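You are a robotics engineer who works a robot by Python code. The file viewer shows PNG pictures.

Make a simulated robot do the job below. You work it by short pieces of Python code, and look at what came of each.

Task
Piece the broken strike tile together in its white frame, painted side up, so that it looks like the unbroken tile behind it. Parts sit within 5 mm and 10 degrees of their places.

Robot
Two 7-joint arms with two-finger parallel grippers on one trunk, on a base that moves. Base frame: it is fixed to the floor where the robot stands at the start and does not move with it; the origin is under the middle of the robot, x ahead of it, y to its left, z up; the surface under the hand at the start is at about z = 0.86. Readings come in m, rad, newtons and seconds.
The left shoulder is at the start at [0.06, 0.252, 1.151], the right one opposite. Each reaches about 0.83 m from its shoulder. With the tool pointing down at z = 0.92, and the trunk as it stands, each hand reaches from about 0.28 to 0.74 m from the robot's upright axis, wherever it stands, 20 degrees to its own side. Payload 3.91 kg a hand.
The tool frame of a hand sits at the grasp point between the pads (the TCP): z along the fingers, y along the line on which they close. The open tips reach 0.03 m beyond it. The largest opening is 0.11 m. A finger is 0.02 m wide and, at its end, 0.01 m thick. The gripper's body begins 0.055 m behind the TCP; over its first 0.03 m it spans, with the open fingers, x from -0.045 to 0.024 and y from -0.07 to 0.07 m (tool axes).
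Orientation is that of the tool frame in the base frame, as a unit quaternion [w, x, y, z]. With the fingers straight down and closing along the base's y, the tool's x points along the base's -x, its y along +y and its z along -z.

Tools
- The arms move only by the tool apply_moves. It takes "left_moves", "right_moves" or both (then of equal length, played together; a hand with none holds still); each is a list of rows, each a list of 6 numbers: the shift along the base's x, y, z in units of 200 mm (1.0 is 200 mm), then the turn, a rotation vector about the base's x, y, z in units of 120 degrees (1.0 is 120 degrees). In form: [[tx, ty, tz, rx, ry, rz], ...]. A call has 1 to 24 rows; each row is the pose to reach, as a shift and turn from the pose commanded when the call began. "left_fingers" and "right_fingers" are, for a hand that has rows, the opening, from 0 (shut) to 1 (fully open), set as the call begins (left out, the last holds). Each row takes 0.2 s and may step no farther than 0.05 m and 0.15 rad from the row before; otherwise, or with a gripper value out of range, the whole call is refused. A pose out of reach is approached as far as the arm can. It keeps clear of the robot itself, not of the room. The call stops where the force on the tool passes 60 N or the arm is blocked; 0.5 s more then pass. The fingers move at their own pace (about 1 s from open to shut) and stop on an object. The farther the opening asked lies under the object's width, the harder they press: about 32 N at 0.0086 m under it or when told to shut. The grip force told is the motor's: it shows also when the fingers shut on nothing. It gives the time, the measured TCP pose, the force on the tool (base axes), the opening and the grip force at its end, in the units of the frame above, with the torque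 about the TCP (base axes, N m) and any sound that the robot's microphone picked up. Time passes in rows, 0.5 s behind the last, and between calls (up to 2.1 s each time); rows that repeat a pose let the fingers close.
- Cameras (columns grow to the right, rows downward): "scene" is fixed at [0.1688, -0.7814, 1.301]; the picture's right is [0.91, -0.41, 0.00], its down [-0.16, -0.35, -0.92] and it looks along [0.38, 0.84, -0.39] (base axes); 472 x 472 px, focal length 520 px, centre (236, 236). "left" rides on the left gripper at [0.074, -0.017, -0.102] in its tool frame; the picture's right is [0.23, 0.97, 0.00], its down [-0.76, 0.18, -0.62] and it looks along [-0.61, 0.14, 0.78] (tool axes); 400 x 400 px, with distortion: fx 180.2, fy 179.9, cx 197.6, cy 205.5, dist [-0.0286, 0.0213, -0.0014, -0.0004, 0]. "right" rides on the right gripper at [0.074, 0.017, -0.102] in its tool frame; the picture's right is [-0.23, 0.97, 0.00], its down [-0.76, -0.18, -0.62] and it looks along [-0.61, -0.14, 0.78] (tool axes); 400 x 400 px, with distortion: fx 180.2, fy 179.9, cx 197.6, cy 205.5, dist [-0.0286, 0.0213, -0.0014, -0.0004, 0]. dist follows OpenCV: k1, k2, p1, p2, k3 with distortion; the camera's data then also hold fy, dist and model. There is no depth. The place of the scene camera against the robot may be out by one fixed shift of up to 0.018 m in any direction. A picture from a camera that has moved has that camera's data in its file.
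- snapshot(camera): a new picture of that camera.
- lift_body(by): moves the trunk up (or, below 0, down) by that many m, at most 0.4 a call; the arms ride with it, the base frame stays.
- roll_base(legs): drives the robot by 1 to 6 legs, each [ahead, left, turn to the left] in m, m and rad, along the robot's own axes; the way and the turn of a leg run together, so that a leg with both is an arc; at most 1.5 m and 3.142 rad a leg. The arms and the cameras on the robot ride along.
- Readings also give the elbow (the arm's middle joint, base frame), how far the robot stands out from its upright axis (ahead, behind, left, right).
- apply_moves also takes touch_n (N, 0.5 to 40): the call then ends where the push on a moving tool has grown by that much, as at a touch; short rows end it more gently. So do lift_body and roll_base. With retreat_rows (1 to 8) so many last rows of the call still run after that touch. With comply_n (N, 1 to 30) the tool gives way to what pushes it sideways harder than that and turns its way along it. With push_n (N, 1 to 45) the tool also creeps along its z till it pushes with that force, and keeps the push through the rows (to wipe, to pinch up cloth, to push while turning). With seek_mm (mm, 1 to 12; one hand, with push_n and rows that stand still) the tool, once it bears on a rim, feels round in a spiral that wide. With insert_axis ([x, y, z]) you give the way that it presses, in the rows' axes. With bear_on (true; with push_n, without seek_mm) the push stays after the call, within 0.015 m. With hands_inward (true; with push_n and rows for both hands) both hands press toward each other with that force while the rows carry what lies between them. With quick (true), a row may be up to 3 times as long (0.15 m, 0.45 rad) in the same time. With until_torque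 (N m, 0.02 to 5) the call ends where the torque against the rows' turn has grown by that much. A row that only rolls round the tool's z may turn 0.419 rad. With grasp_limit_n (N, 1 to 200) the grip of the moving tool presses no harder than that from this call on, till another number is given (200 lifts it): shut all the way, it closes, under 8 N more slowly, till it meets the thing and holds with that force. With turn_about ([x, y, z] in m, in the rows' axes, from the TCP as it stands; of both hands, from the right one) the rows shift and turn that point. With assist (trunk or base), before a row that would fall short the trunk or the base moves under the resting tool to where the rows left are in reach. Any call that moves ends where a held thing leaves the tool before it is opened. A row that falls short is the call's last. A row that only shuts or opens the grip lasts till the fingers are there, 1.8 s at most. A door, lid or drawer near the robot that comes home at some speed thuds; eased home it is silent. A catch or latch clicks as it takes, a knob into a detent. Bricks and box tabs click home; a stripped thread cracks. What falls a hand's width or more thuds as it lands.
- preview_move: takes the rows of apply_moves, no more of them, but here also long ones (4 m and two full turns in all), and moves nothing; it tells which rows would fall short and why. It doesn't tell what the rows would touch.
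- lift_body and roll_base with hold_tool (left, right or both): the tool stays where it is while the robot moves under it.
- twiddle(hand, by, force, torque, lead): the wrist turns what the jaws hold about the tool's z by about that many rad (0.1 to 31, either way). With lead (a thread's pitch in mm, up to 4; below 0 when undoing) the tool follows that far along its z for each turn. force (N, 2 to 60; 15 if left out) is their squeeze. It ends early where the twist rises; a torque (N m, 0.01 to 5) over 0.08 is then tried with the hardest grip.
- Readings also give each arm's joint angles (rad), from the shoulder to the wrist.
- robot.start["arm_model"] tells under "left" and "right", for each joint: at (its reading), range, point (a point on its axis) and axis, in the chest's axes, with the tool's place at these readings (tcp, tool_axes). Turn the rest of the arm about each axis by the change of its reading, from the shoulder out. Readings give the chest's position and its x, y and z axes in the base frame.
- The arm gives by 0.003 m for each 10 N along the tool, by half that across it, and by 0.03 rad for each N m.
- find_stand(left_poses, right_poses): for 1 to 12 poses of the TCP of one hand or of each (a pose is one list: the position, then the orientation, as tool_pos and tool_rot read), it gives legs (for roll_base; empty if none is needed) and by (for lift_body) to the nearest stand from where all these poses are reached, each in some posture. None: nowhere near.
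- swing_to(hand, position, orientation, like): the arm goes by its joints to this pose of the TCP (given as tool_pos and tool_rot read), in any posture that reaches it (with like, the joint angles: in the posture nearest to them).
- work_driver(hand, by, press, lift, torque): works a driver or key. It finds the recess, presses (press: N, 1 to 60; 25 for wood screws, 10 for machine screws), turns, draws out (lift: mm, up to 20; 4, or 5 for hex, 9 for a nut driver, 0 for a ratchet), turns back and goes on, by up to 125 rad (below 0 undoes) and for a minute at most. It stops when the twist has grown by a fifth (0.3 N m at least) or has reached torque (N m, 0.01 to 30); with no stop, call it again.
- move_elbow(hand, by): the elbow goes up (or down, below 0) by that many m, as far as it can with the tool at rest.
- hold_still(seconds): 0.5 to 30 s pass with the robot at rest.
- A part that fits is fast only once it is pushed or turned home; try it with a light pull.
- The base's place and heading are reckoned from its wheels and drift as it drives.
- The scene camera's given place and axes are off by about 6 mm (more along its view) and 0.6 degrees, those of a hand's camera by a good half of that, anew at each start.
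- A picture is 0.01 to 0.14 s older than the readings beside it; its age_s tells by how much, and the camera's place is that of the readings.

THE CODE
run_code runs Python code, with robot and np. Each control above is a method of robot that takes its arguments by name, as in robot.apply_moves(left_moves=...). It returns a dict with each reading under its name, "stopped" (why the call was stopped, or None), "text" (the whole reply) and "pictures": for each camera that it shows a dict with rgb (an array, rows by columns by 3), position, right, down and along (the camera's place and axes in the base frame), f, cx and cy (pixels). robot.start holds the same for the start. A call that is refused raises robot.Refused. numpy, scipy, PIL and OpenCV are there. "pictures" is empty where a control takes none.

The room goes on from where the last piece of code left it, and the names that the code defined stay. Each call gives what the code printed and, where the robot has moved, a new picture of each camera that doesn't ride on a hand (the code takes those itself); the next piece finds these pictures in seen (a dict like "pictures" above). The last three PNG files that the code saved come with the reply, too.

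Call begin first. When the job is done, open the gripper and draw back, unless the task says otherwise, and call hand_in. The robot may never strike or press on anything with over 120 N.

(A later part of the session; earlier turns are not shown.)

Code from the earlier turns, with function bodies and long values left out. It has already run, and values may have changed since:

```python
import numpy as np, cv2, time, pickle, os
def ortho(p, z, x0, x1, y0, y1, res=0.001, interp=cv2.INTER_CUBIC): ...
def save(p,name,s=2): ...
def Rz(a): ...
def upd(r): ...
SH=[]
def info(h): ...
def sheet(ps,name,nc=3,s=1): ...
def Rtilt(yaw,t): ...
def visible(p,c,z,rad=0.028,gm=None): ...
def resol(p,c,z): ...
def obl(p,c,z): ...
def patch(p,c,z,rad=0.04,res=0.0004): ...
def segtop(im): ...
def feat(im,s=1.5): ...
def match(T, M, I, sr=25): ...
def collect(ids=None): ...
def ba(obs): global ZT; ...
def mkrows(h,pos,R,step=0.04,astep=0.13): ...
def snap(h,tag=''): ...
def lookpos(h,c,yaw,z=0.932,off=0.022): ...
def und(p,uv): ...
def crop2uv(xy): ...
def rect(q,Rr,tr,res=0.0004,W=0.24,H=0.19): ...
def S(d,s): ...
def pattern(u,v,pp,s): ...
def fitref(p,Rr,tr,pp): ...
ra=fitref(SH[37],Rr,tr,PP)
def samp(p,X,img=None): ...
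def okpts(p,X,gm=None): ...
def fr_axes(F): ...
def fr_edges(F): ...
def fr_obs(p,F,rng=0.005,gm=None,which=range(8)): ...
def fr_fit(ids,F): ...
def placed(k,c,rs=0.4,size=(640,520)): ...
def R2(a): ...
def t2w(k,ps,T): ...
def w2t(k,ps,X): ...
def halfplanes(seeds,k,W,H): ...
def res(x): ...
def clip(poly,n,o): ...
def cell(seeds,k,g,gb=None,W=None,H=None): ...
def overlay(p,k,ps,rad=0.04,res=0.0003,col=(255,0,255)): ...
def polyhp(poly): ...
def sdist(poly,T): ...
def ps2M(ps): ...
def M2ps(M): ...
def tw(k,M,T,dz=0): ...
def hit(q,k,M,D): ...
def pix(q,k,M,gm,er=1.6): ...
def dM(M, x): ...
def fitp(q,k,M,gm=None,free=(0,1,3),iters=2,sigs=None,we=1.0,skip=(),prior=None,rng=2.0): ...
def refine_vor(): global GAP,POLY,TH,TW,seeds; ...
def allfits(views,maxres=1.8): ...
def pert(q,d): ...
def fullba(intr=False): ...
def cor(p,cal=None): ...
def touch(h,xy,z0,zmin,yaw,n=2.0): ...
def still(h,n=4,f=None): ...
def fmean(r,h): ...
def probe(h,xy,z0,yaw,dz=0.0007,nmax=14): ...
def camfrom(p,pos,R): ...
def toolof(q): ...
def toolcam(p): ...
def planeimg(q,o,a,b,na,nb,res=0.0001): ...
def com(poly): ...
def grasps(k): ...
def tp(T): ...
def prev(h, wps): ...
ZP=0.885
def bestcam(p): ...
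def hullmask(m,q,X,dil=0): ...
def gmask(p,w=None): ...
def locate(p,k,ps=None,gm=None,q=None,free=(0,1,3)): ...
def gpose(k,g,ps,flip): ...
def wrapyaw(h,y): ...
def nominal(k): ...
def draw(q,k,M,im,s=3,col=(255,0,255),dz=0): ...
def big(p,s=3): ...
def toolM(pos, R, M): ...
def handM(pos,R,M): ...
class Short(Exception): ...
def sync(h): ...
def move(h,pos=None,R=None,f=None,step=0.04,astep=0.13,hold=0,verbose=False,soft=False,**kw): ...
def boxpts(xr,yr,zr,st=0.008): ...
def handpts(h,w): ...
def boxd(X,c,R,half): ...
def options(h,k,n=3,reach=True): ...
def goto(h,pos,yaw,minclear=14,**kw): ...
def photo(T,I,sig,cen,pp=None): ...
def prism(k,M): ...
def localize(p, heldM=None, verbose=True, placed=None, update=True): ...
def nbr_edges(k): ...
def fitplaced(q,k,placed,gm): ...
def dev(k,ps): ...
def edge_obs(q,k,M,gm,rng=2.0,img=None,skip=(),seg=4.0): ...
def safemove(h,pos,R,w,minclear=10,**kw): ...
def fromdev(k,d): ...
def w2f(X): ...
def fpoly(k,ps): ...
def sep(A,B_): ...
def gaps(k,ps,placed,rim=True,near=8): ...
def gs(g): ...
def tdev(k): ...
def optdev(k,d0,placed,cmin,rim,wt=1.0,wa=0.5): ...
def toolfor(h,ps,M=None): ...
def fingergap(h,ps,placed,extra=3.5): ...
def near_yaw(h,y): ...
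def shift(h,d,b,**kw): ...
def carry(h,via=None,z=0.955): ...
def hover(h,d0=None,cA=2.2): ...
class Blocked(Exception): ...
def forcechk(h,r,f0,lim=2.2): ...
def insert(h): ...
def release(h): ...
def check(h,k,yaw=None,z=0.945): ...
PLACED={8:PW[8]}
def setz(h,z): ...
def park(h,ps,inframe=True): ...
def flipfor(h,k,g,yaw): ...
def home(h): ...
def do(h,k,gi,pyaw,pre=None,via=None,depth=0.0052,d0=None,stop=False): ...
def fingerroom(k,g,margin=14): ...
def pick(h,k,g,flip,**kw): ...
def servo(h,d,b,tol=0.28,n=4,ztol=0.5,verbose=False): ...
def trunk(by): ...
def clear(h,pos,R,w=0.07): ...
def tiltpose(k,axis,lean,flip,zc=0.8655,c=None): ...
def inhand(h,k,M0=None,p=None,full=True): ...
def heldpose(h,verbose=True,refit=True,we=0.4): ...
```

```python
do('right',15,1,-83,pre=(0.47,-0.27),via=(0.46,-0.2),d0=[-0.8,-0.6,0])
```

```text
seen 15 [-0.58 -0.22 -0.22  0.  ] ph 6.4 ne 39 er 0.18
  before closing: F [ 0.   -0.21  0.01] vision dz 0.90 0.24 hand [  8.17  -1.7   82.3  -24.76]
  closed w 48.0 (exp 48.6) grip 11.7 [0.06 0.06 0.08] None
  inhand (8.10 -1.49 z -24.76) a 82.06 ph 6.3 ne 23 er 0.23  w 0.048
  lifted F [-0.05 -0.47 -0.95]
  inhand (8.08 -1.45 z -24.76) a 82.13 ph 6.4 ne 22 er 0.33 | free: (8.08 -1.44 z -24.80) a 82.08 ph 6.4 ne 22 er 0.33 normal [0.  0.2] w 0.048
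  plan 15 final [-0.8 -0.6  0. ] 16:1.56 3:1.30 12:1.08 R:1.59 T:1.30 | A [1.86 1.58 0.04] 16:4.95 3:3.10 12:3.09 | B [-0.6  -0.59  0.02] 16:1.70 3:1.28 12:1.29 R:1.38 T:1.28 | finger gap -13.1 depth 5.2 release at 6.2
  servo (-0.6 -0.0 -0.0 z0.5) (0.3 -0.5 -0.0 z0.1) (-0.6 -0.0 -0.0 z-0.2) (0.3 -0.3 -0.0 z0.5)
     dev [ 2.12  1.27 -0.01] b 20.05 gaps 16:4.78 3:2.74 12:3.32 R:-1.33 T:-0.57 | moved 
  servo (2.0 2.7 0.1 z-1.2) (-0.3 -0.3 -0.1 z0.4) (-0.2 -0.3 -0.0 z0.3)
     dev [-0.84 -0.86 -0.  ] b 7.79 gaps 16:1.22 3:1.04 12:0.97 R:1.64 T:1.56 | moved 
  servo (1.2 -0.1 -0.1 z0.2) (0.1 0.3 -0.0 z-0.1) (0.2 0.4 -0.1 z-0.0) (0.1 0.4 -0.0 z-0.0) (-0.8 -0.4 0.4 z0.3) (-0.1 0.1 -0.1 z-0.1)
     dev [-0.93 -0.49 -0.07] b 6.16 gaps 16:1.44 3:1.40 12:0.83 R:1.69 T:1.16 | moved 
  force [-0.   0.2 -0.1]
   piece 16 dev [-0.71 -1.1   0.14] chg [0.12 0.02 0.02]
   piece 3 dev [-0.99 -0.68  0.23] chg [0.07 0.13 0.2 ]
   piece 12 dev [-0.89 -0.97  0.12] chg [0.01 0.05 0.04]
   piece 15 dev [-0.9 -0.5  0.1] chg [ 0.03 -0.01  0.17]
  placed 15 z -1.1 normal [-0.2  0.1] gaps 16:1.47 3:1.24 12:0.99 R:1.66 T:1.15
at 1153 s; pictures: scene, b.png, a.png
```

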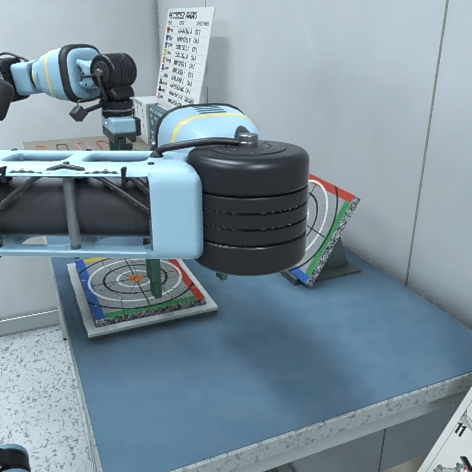

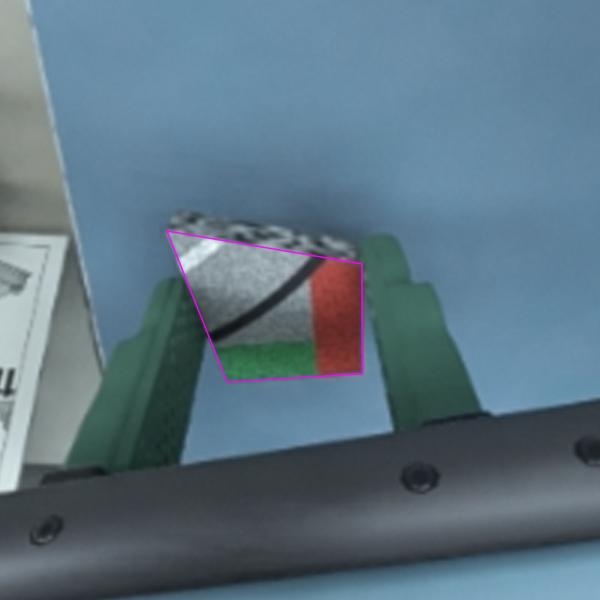

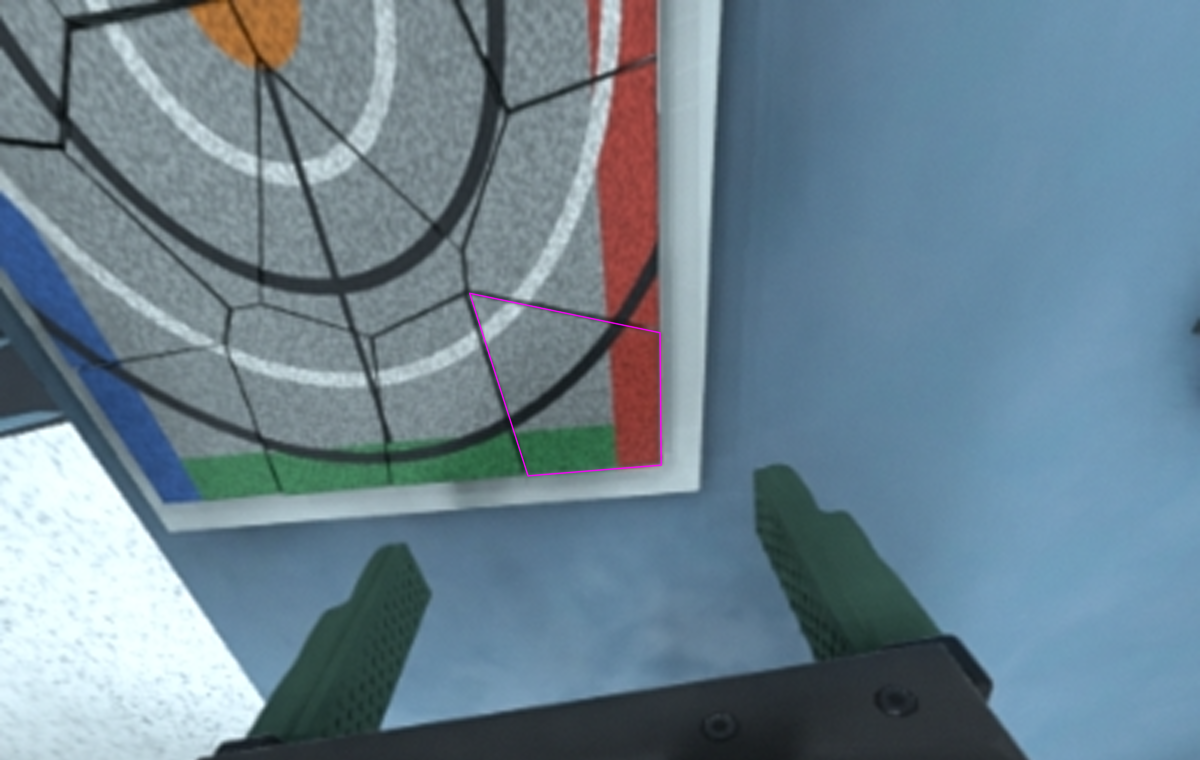

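```python
h='right'; RESV={k:[] for k in range(20)}; views=[]
for pos,yw in [([0.37,-0.04,1.0],-90),([0.35,0.04,1.0],-270),([0.33,0.0,1.0],-180),([0.38,0.0,1.0],0)]:
    goto(h,pos,yw,f=1,hold=2); p=snap(h,'final'); q,pl=localize(p,verbose=False); views.append(q)
    for k in pl: RESV[k].append((dev(k,pl[k]),q['position'],pl[k]))
worst=np.zeros(3)
for k in range(20):
    if not RESV[k]: print(k,'not seen; last',dev(k,PLACED[k]).round(2)); continue
    D=np.array([r[0] for r in RESV[k]]); z=np.nan
    if len(D)>1:
        M=np.zeros((3,3));v=np.zeros(3)
        for _,o,ps in RESV[k]:
            d=np.array([ps[0],ps[1],ZP])-o; d/=np.linalg.norm(d); Pm=np.eye(3)-np.outer(d,d); M+=Pm; v+=Pm@o
        z=(np.linalg.solve(M,v)[2]-ZP)*1000
    m=D.mean(0); print(k,len(D),'offset mm %.1f  turn %.1f deg  height %.1f mm'%(np.hypot(*m[:2]),m[2],z))
goto('right',[0.36,-0.33,1.10],-10,f=1); goto('left',[0.36,0.33,1.10],10,f=1,hold=2)
r=upd(robot.hold_still(seconds=2)); info('left'); info('right')
B=(0.235,0.465,-0.145,0.145)
a=ortho(views[3],ZP,*B,0.0004); b=rect(cor(SH[37]),*ra[:2],res=0.0004/1.023,W=0.29/1.023+1e-6,H=0.23/1.023+1e-6)
sheet([a,cv2.resize(b,(a.shape[1],a.shape[0]))],'a.png',2)
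ps=snap('scene'); save(ps['rgb'][140:400,40:400],'b.png',3)
```

```text
0 1 offset mm 1.4  turn 0.4 deg  height nan mm
1 2 offset mm 0.7  turn -0.1 deg  height 0.1 mm
2 4 offset mm 1.4  turn -0.6 deg  height 0.3 mm
3 2 offset mm 1.2  turn 0.3 deg  height 0.3 mm
4 4 offset mm 1.2  turn -0.5 deg  height 0.1 mm
5 4 offset mm 1.0  turn 0.1 deg  height -0.1 mm
6 2 offset mm 1.2  turn 0.2 deg  height 0.4 mm
7 4 offset mm 1.1  turn -0.1 deg  height 0.2 mm
8 3 offset mm 1.1  turn -0.1 deg  height 0.3 mm
9 4 offset mm 0.9  turn 0.6 deg  height 0.1 mm
10 not seen; last [-0.24 -0.21 -0.01]
11 1 offset mm 0.8  turn 0.2 deg  height nan mm
12 3 offset mm 1.4  turn 0.2 deg  height -0.2 mm
13 2 offset mm 1.2  turn -0.0 deg  height 0.8 mm
14 4 offset mm 1.3  turn 0.2 deg  height -0.1 mm
15 1 offset mm 1.1  turn 0.2 deg  height nan mm
16 4 offset mm 1.3  turn 0.2 deg  height 0.0 mm
17 1 offset mm 0.9  turn 0.3 deg  height nan mm
18 4 offset mm 1.1  turn -0.4 deg  height 0.2 mm
19 3 offset mm 1.2  turn -0.0 deg  height 0.6 mm
left [0.3587 0.3296 1.099 ] yaw 10.10 tilt 0.36 w 0.11 F [-0.6, -0.1, -1.8] q [2.241, 1.265, -1.319, 2.222, -1.223, 1.892, -1.944] elb [0.1845, 0.5582, 1.1818] chest [0.0425, 0.0002, 1.1554] t 1175.6
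right [ 0.3584 -0.3308  1.1006] yaw -9.76 tilt 0.11 w 0.1099 F [-0.3, 0.4, -0.3] q [2.457, 1.276, -1.557, 2.218, -1.199, 1.834, -1.977] elb [0.174, -0.5627, 1.199] chest [0.0425, 0.0002, 1.1554] t 1175.6
at 1176 s; pictures: scene, a.png, b.png
```

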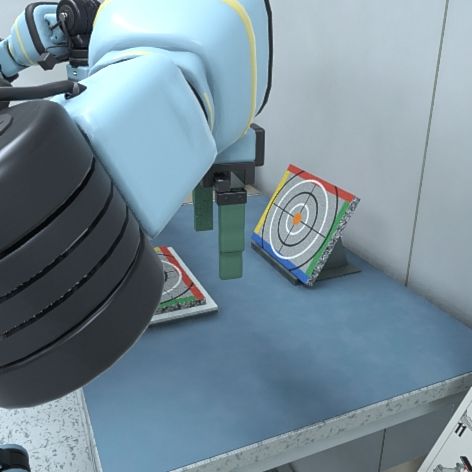

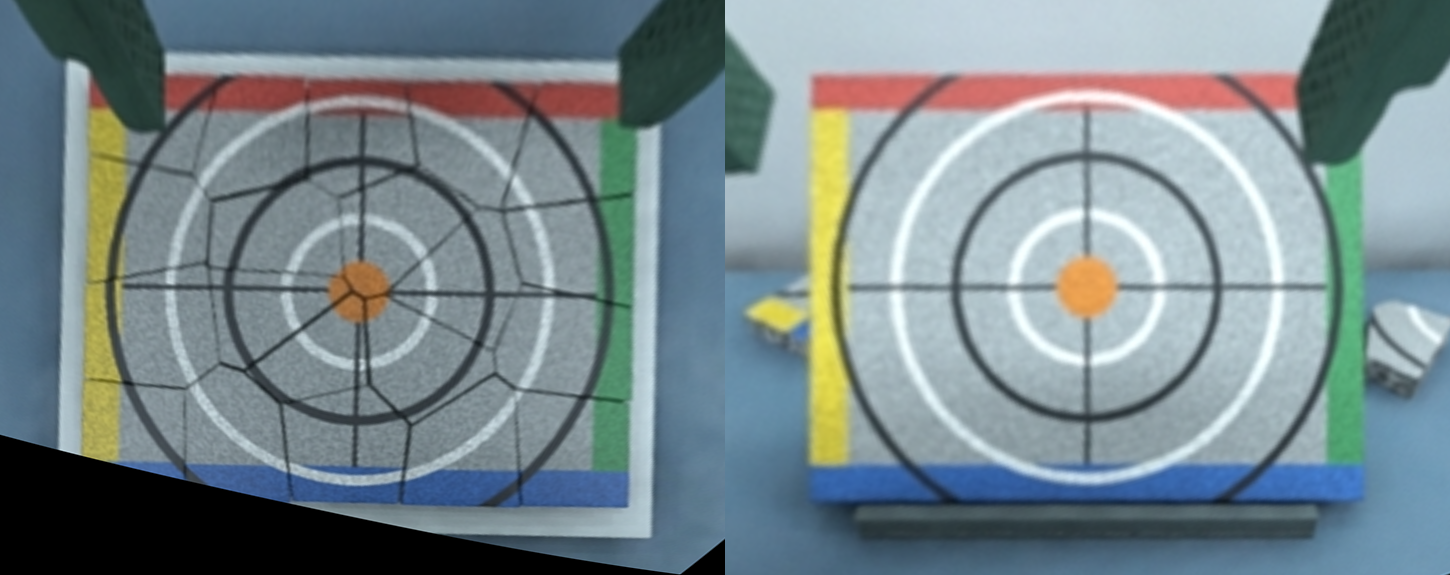

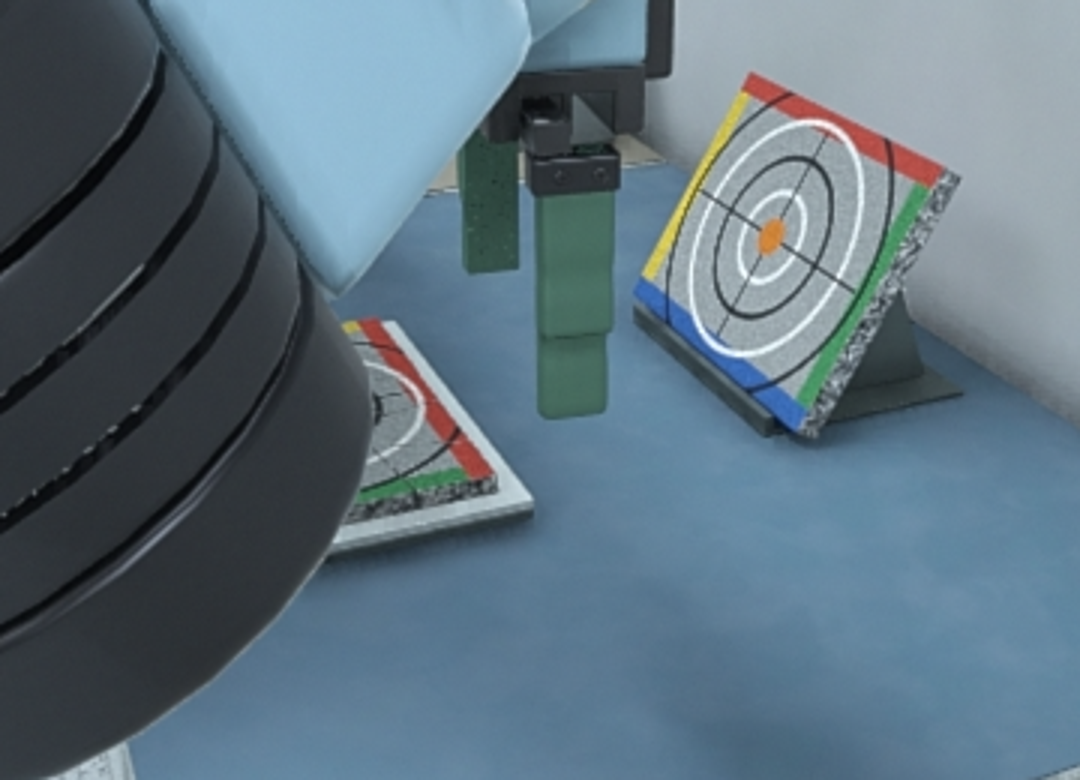

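```python
for h,lst in [('left',[([0.30,0.08,0.96],20),([0.31,0.09,0.96],170),([0.41,0.09,0.96],0),([0.39,0.09,0.96],170)]),('right',[([0.30,-0.08,0.96],-20),([0.31,-0.09,0.96],-170),([0.41,-0.09,0.96],0),([0.39,-0.09,0.96],-170)])]:
    s=1 if h=='left' else -1
    goto(h,[0.36,s*0.12,1.0],s*10)
    for pos,yw in lst:
        goto(h,pos,yw,f=1,hold=2); p=snap(h,'final'); q,pl=localize(p,verbose=False)
        for k in pl: RESV[k].append((dev(k,pl[k]),q['position'],pl[k]))
    goto(h,[0.36,s*0.14,1.05],s*10); goto(h,[0.36,s*0.33,1.10],s*10)
for k in range(20):
    D=np.array([r[0] for r in RESV[k]]); M=np.zeros((3,3));v=np.zeros(3)
    for _,o,ps in RESV[k]:
        d=np.array([ps[0],ps[1],ZP])-o; d/=np.linalg.norm(d); Pm=np.eye(3)-np.outer(d,d); M+=Pm; v+=Pm@o
    z=(np.linalg.solve(M,v)[2]-ZP)*1000 if len(D)>1 else np.nan
    m=D.mean(0); print(k,len(D),'offset mm %.1f  turn %.1f deg  height %.1f mm'%(np.hypot(*m[:2]),m[2],z))
goto('right',[0.30,-0.17,1.19],0,f=1); goto('left',[0.36,0.22,1.15],0,f=1)
upd(robot.hold_still(seconds=2)); info('left'); info('right')
ps=snap('scene'); save(ps['rgb'][140:400,40:400],'b.png',3)
```

```text
0 3 offset mm 1.5  turn 0.4 deg  height 0.1 mm
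1 6 offset mm 0.7  turn -0.2 deg  height 0.2 mm
2 7 offset mm 1.4  turn -0.6 deg  height 0.1 mm
3 5 offset mm 1.2  turn 0.4 deg  height -0.0 mm
4 8 offset mm 1.3  turn -0.5 deg  height 0.1 mm
5 8 offset mm 1.1  turn 0.1 deg  height 0.0 mm
6 6 offset mm 1.2  turn 0.2 deg  height 0.1 mm
7 8 offset mm 1.1  turn -0.1 deg  height 0.1 mm
8 6 offset mm 1.1  turn -0.1 deg  height 0.0 mm
9 8 offset mm 0.9  turn 0.7 deg  height -0.0 mm
10 2 offset mm 0.4  turn -0.0 deg  height 0.3 mm
11 5 offset mm 0.8  turn 0.3 deg  height 0.1 mm
12 7 offset mm 1.4  turn 0.2 deg  height 0.0 mm
13 5 offset mm 1.2  turn -0.0 deg  height 0.2 mm
14 8 offset mm 1.4  turn 0.2 deg  height -0.0 mm
15 5 offset mm 1.1  turn 0.2 deg  height 0.1 mm
16 11 offset mm 1.3  turn 0.2 deg  height -0.0 mm
17 5 offset mm 0.9  turn 0.4 deg  height 0.0 mm
18 10 offset mm 1.1  turn -0.4 deg  height 0.1 mm
19 6 offset mm 1.2  turn 0.0 deg  height 0.2 mm
left [0.3599 0.2208 1.1492] yaw 0.23 tilt 0.00 w 0.11 F [-0.3, 0.2, -0.5] q [2.344, 0.918, -1.349, 2.171, -1.103, 1.845, -1.796] elb [0.2673, 0.5002, 1.2405] chest [0.0397, 0.0, 1.1682] t 1232.9
right [ 0.3003 -0.1669  1.19  ] yaw 0.23 tilt 0.16 w 0.1099 F [0.3, 0.2, 0.3] q [2.548, 0.78, -1.363, 2.229, -0.885, 1.77, -1.585] elb [0.2747, -0.4659, 1.3012] chest [0.0397, 0.0, 1.1682] t 1232.9
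at 1233 s; pictures: scene, b.png
```

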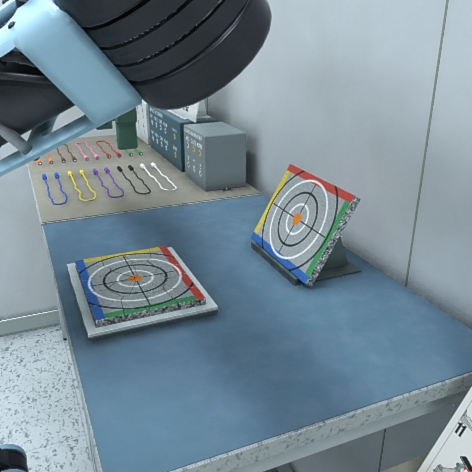

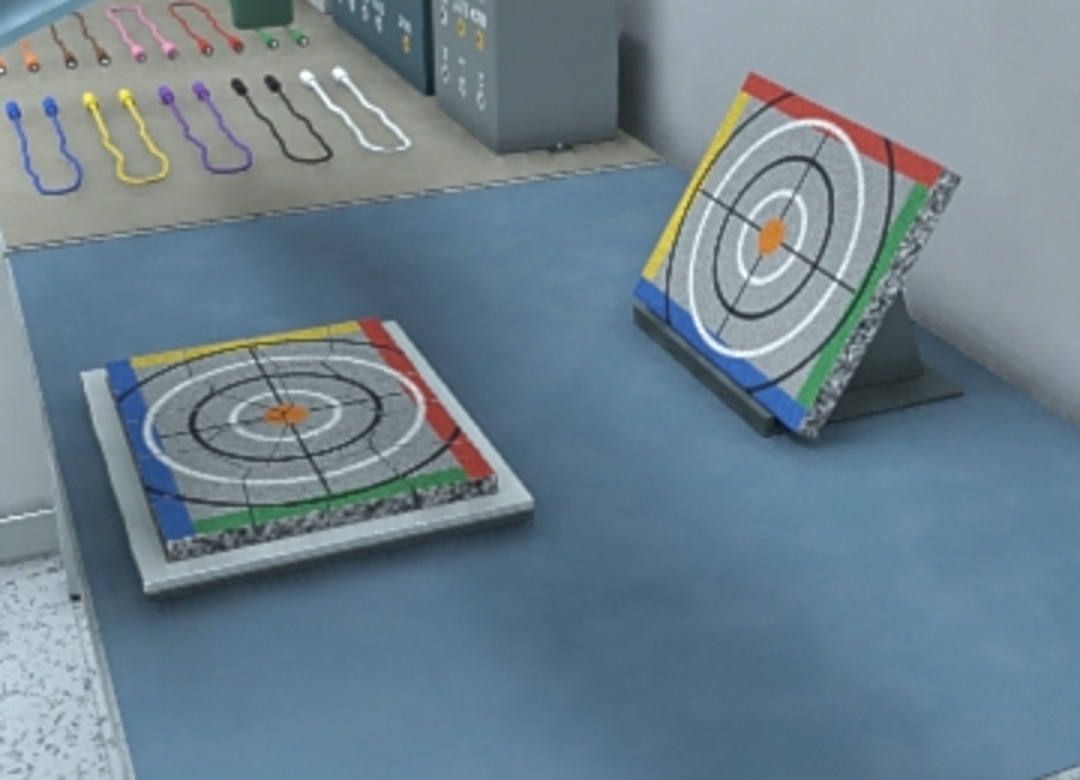

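Request:
hand_in()

```text
Handed in.
```

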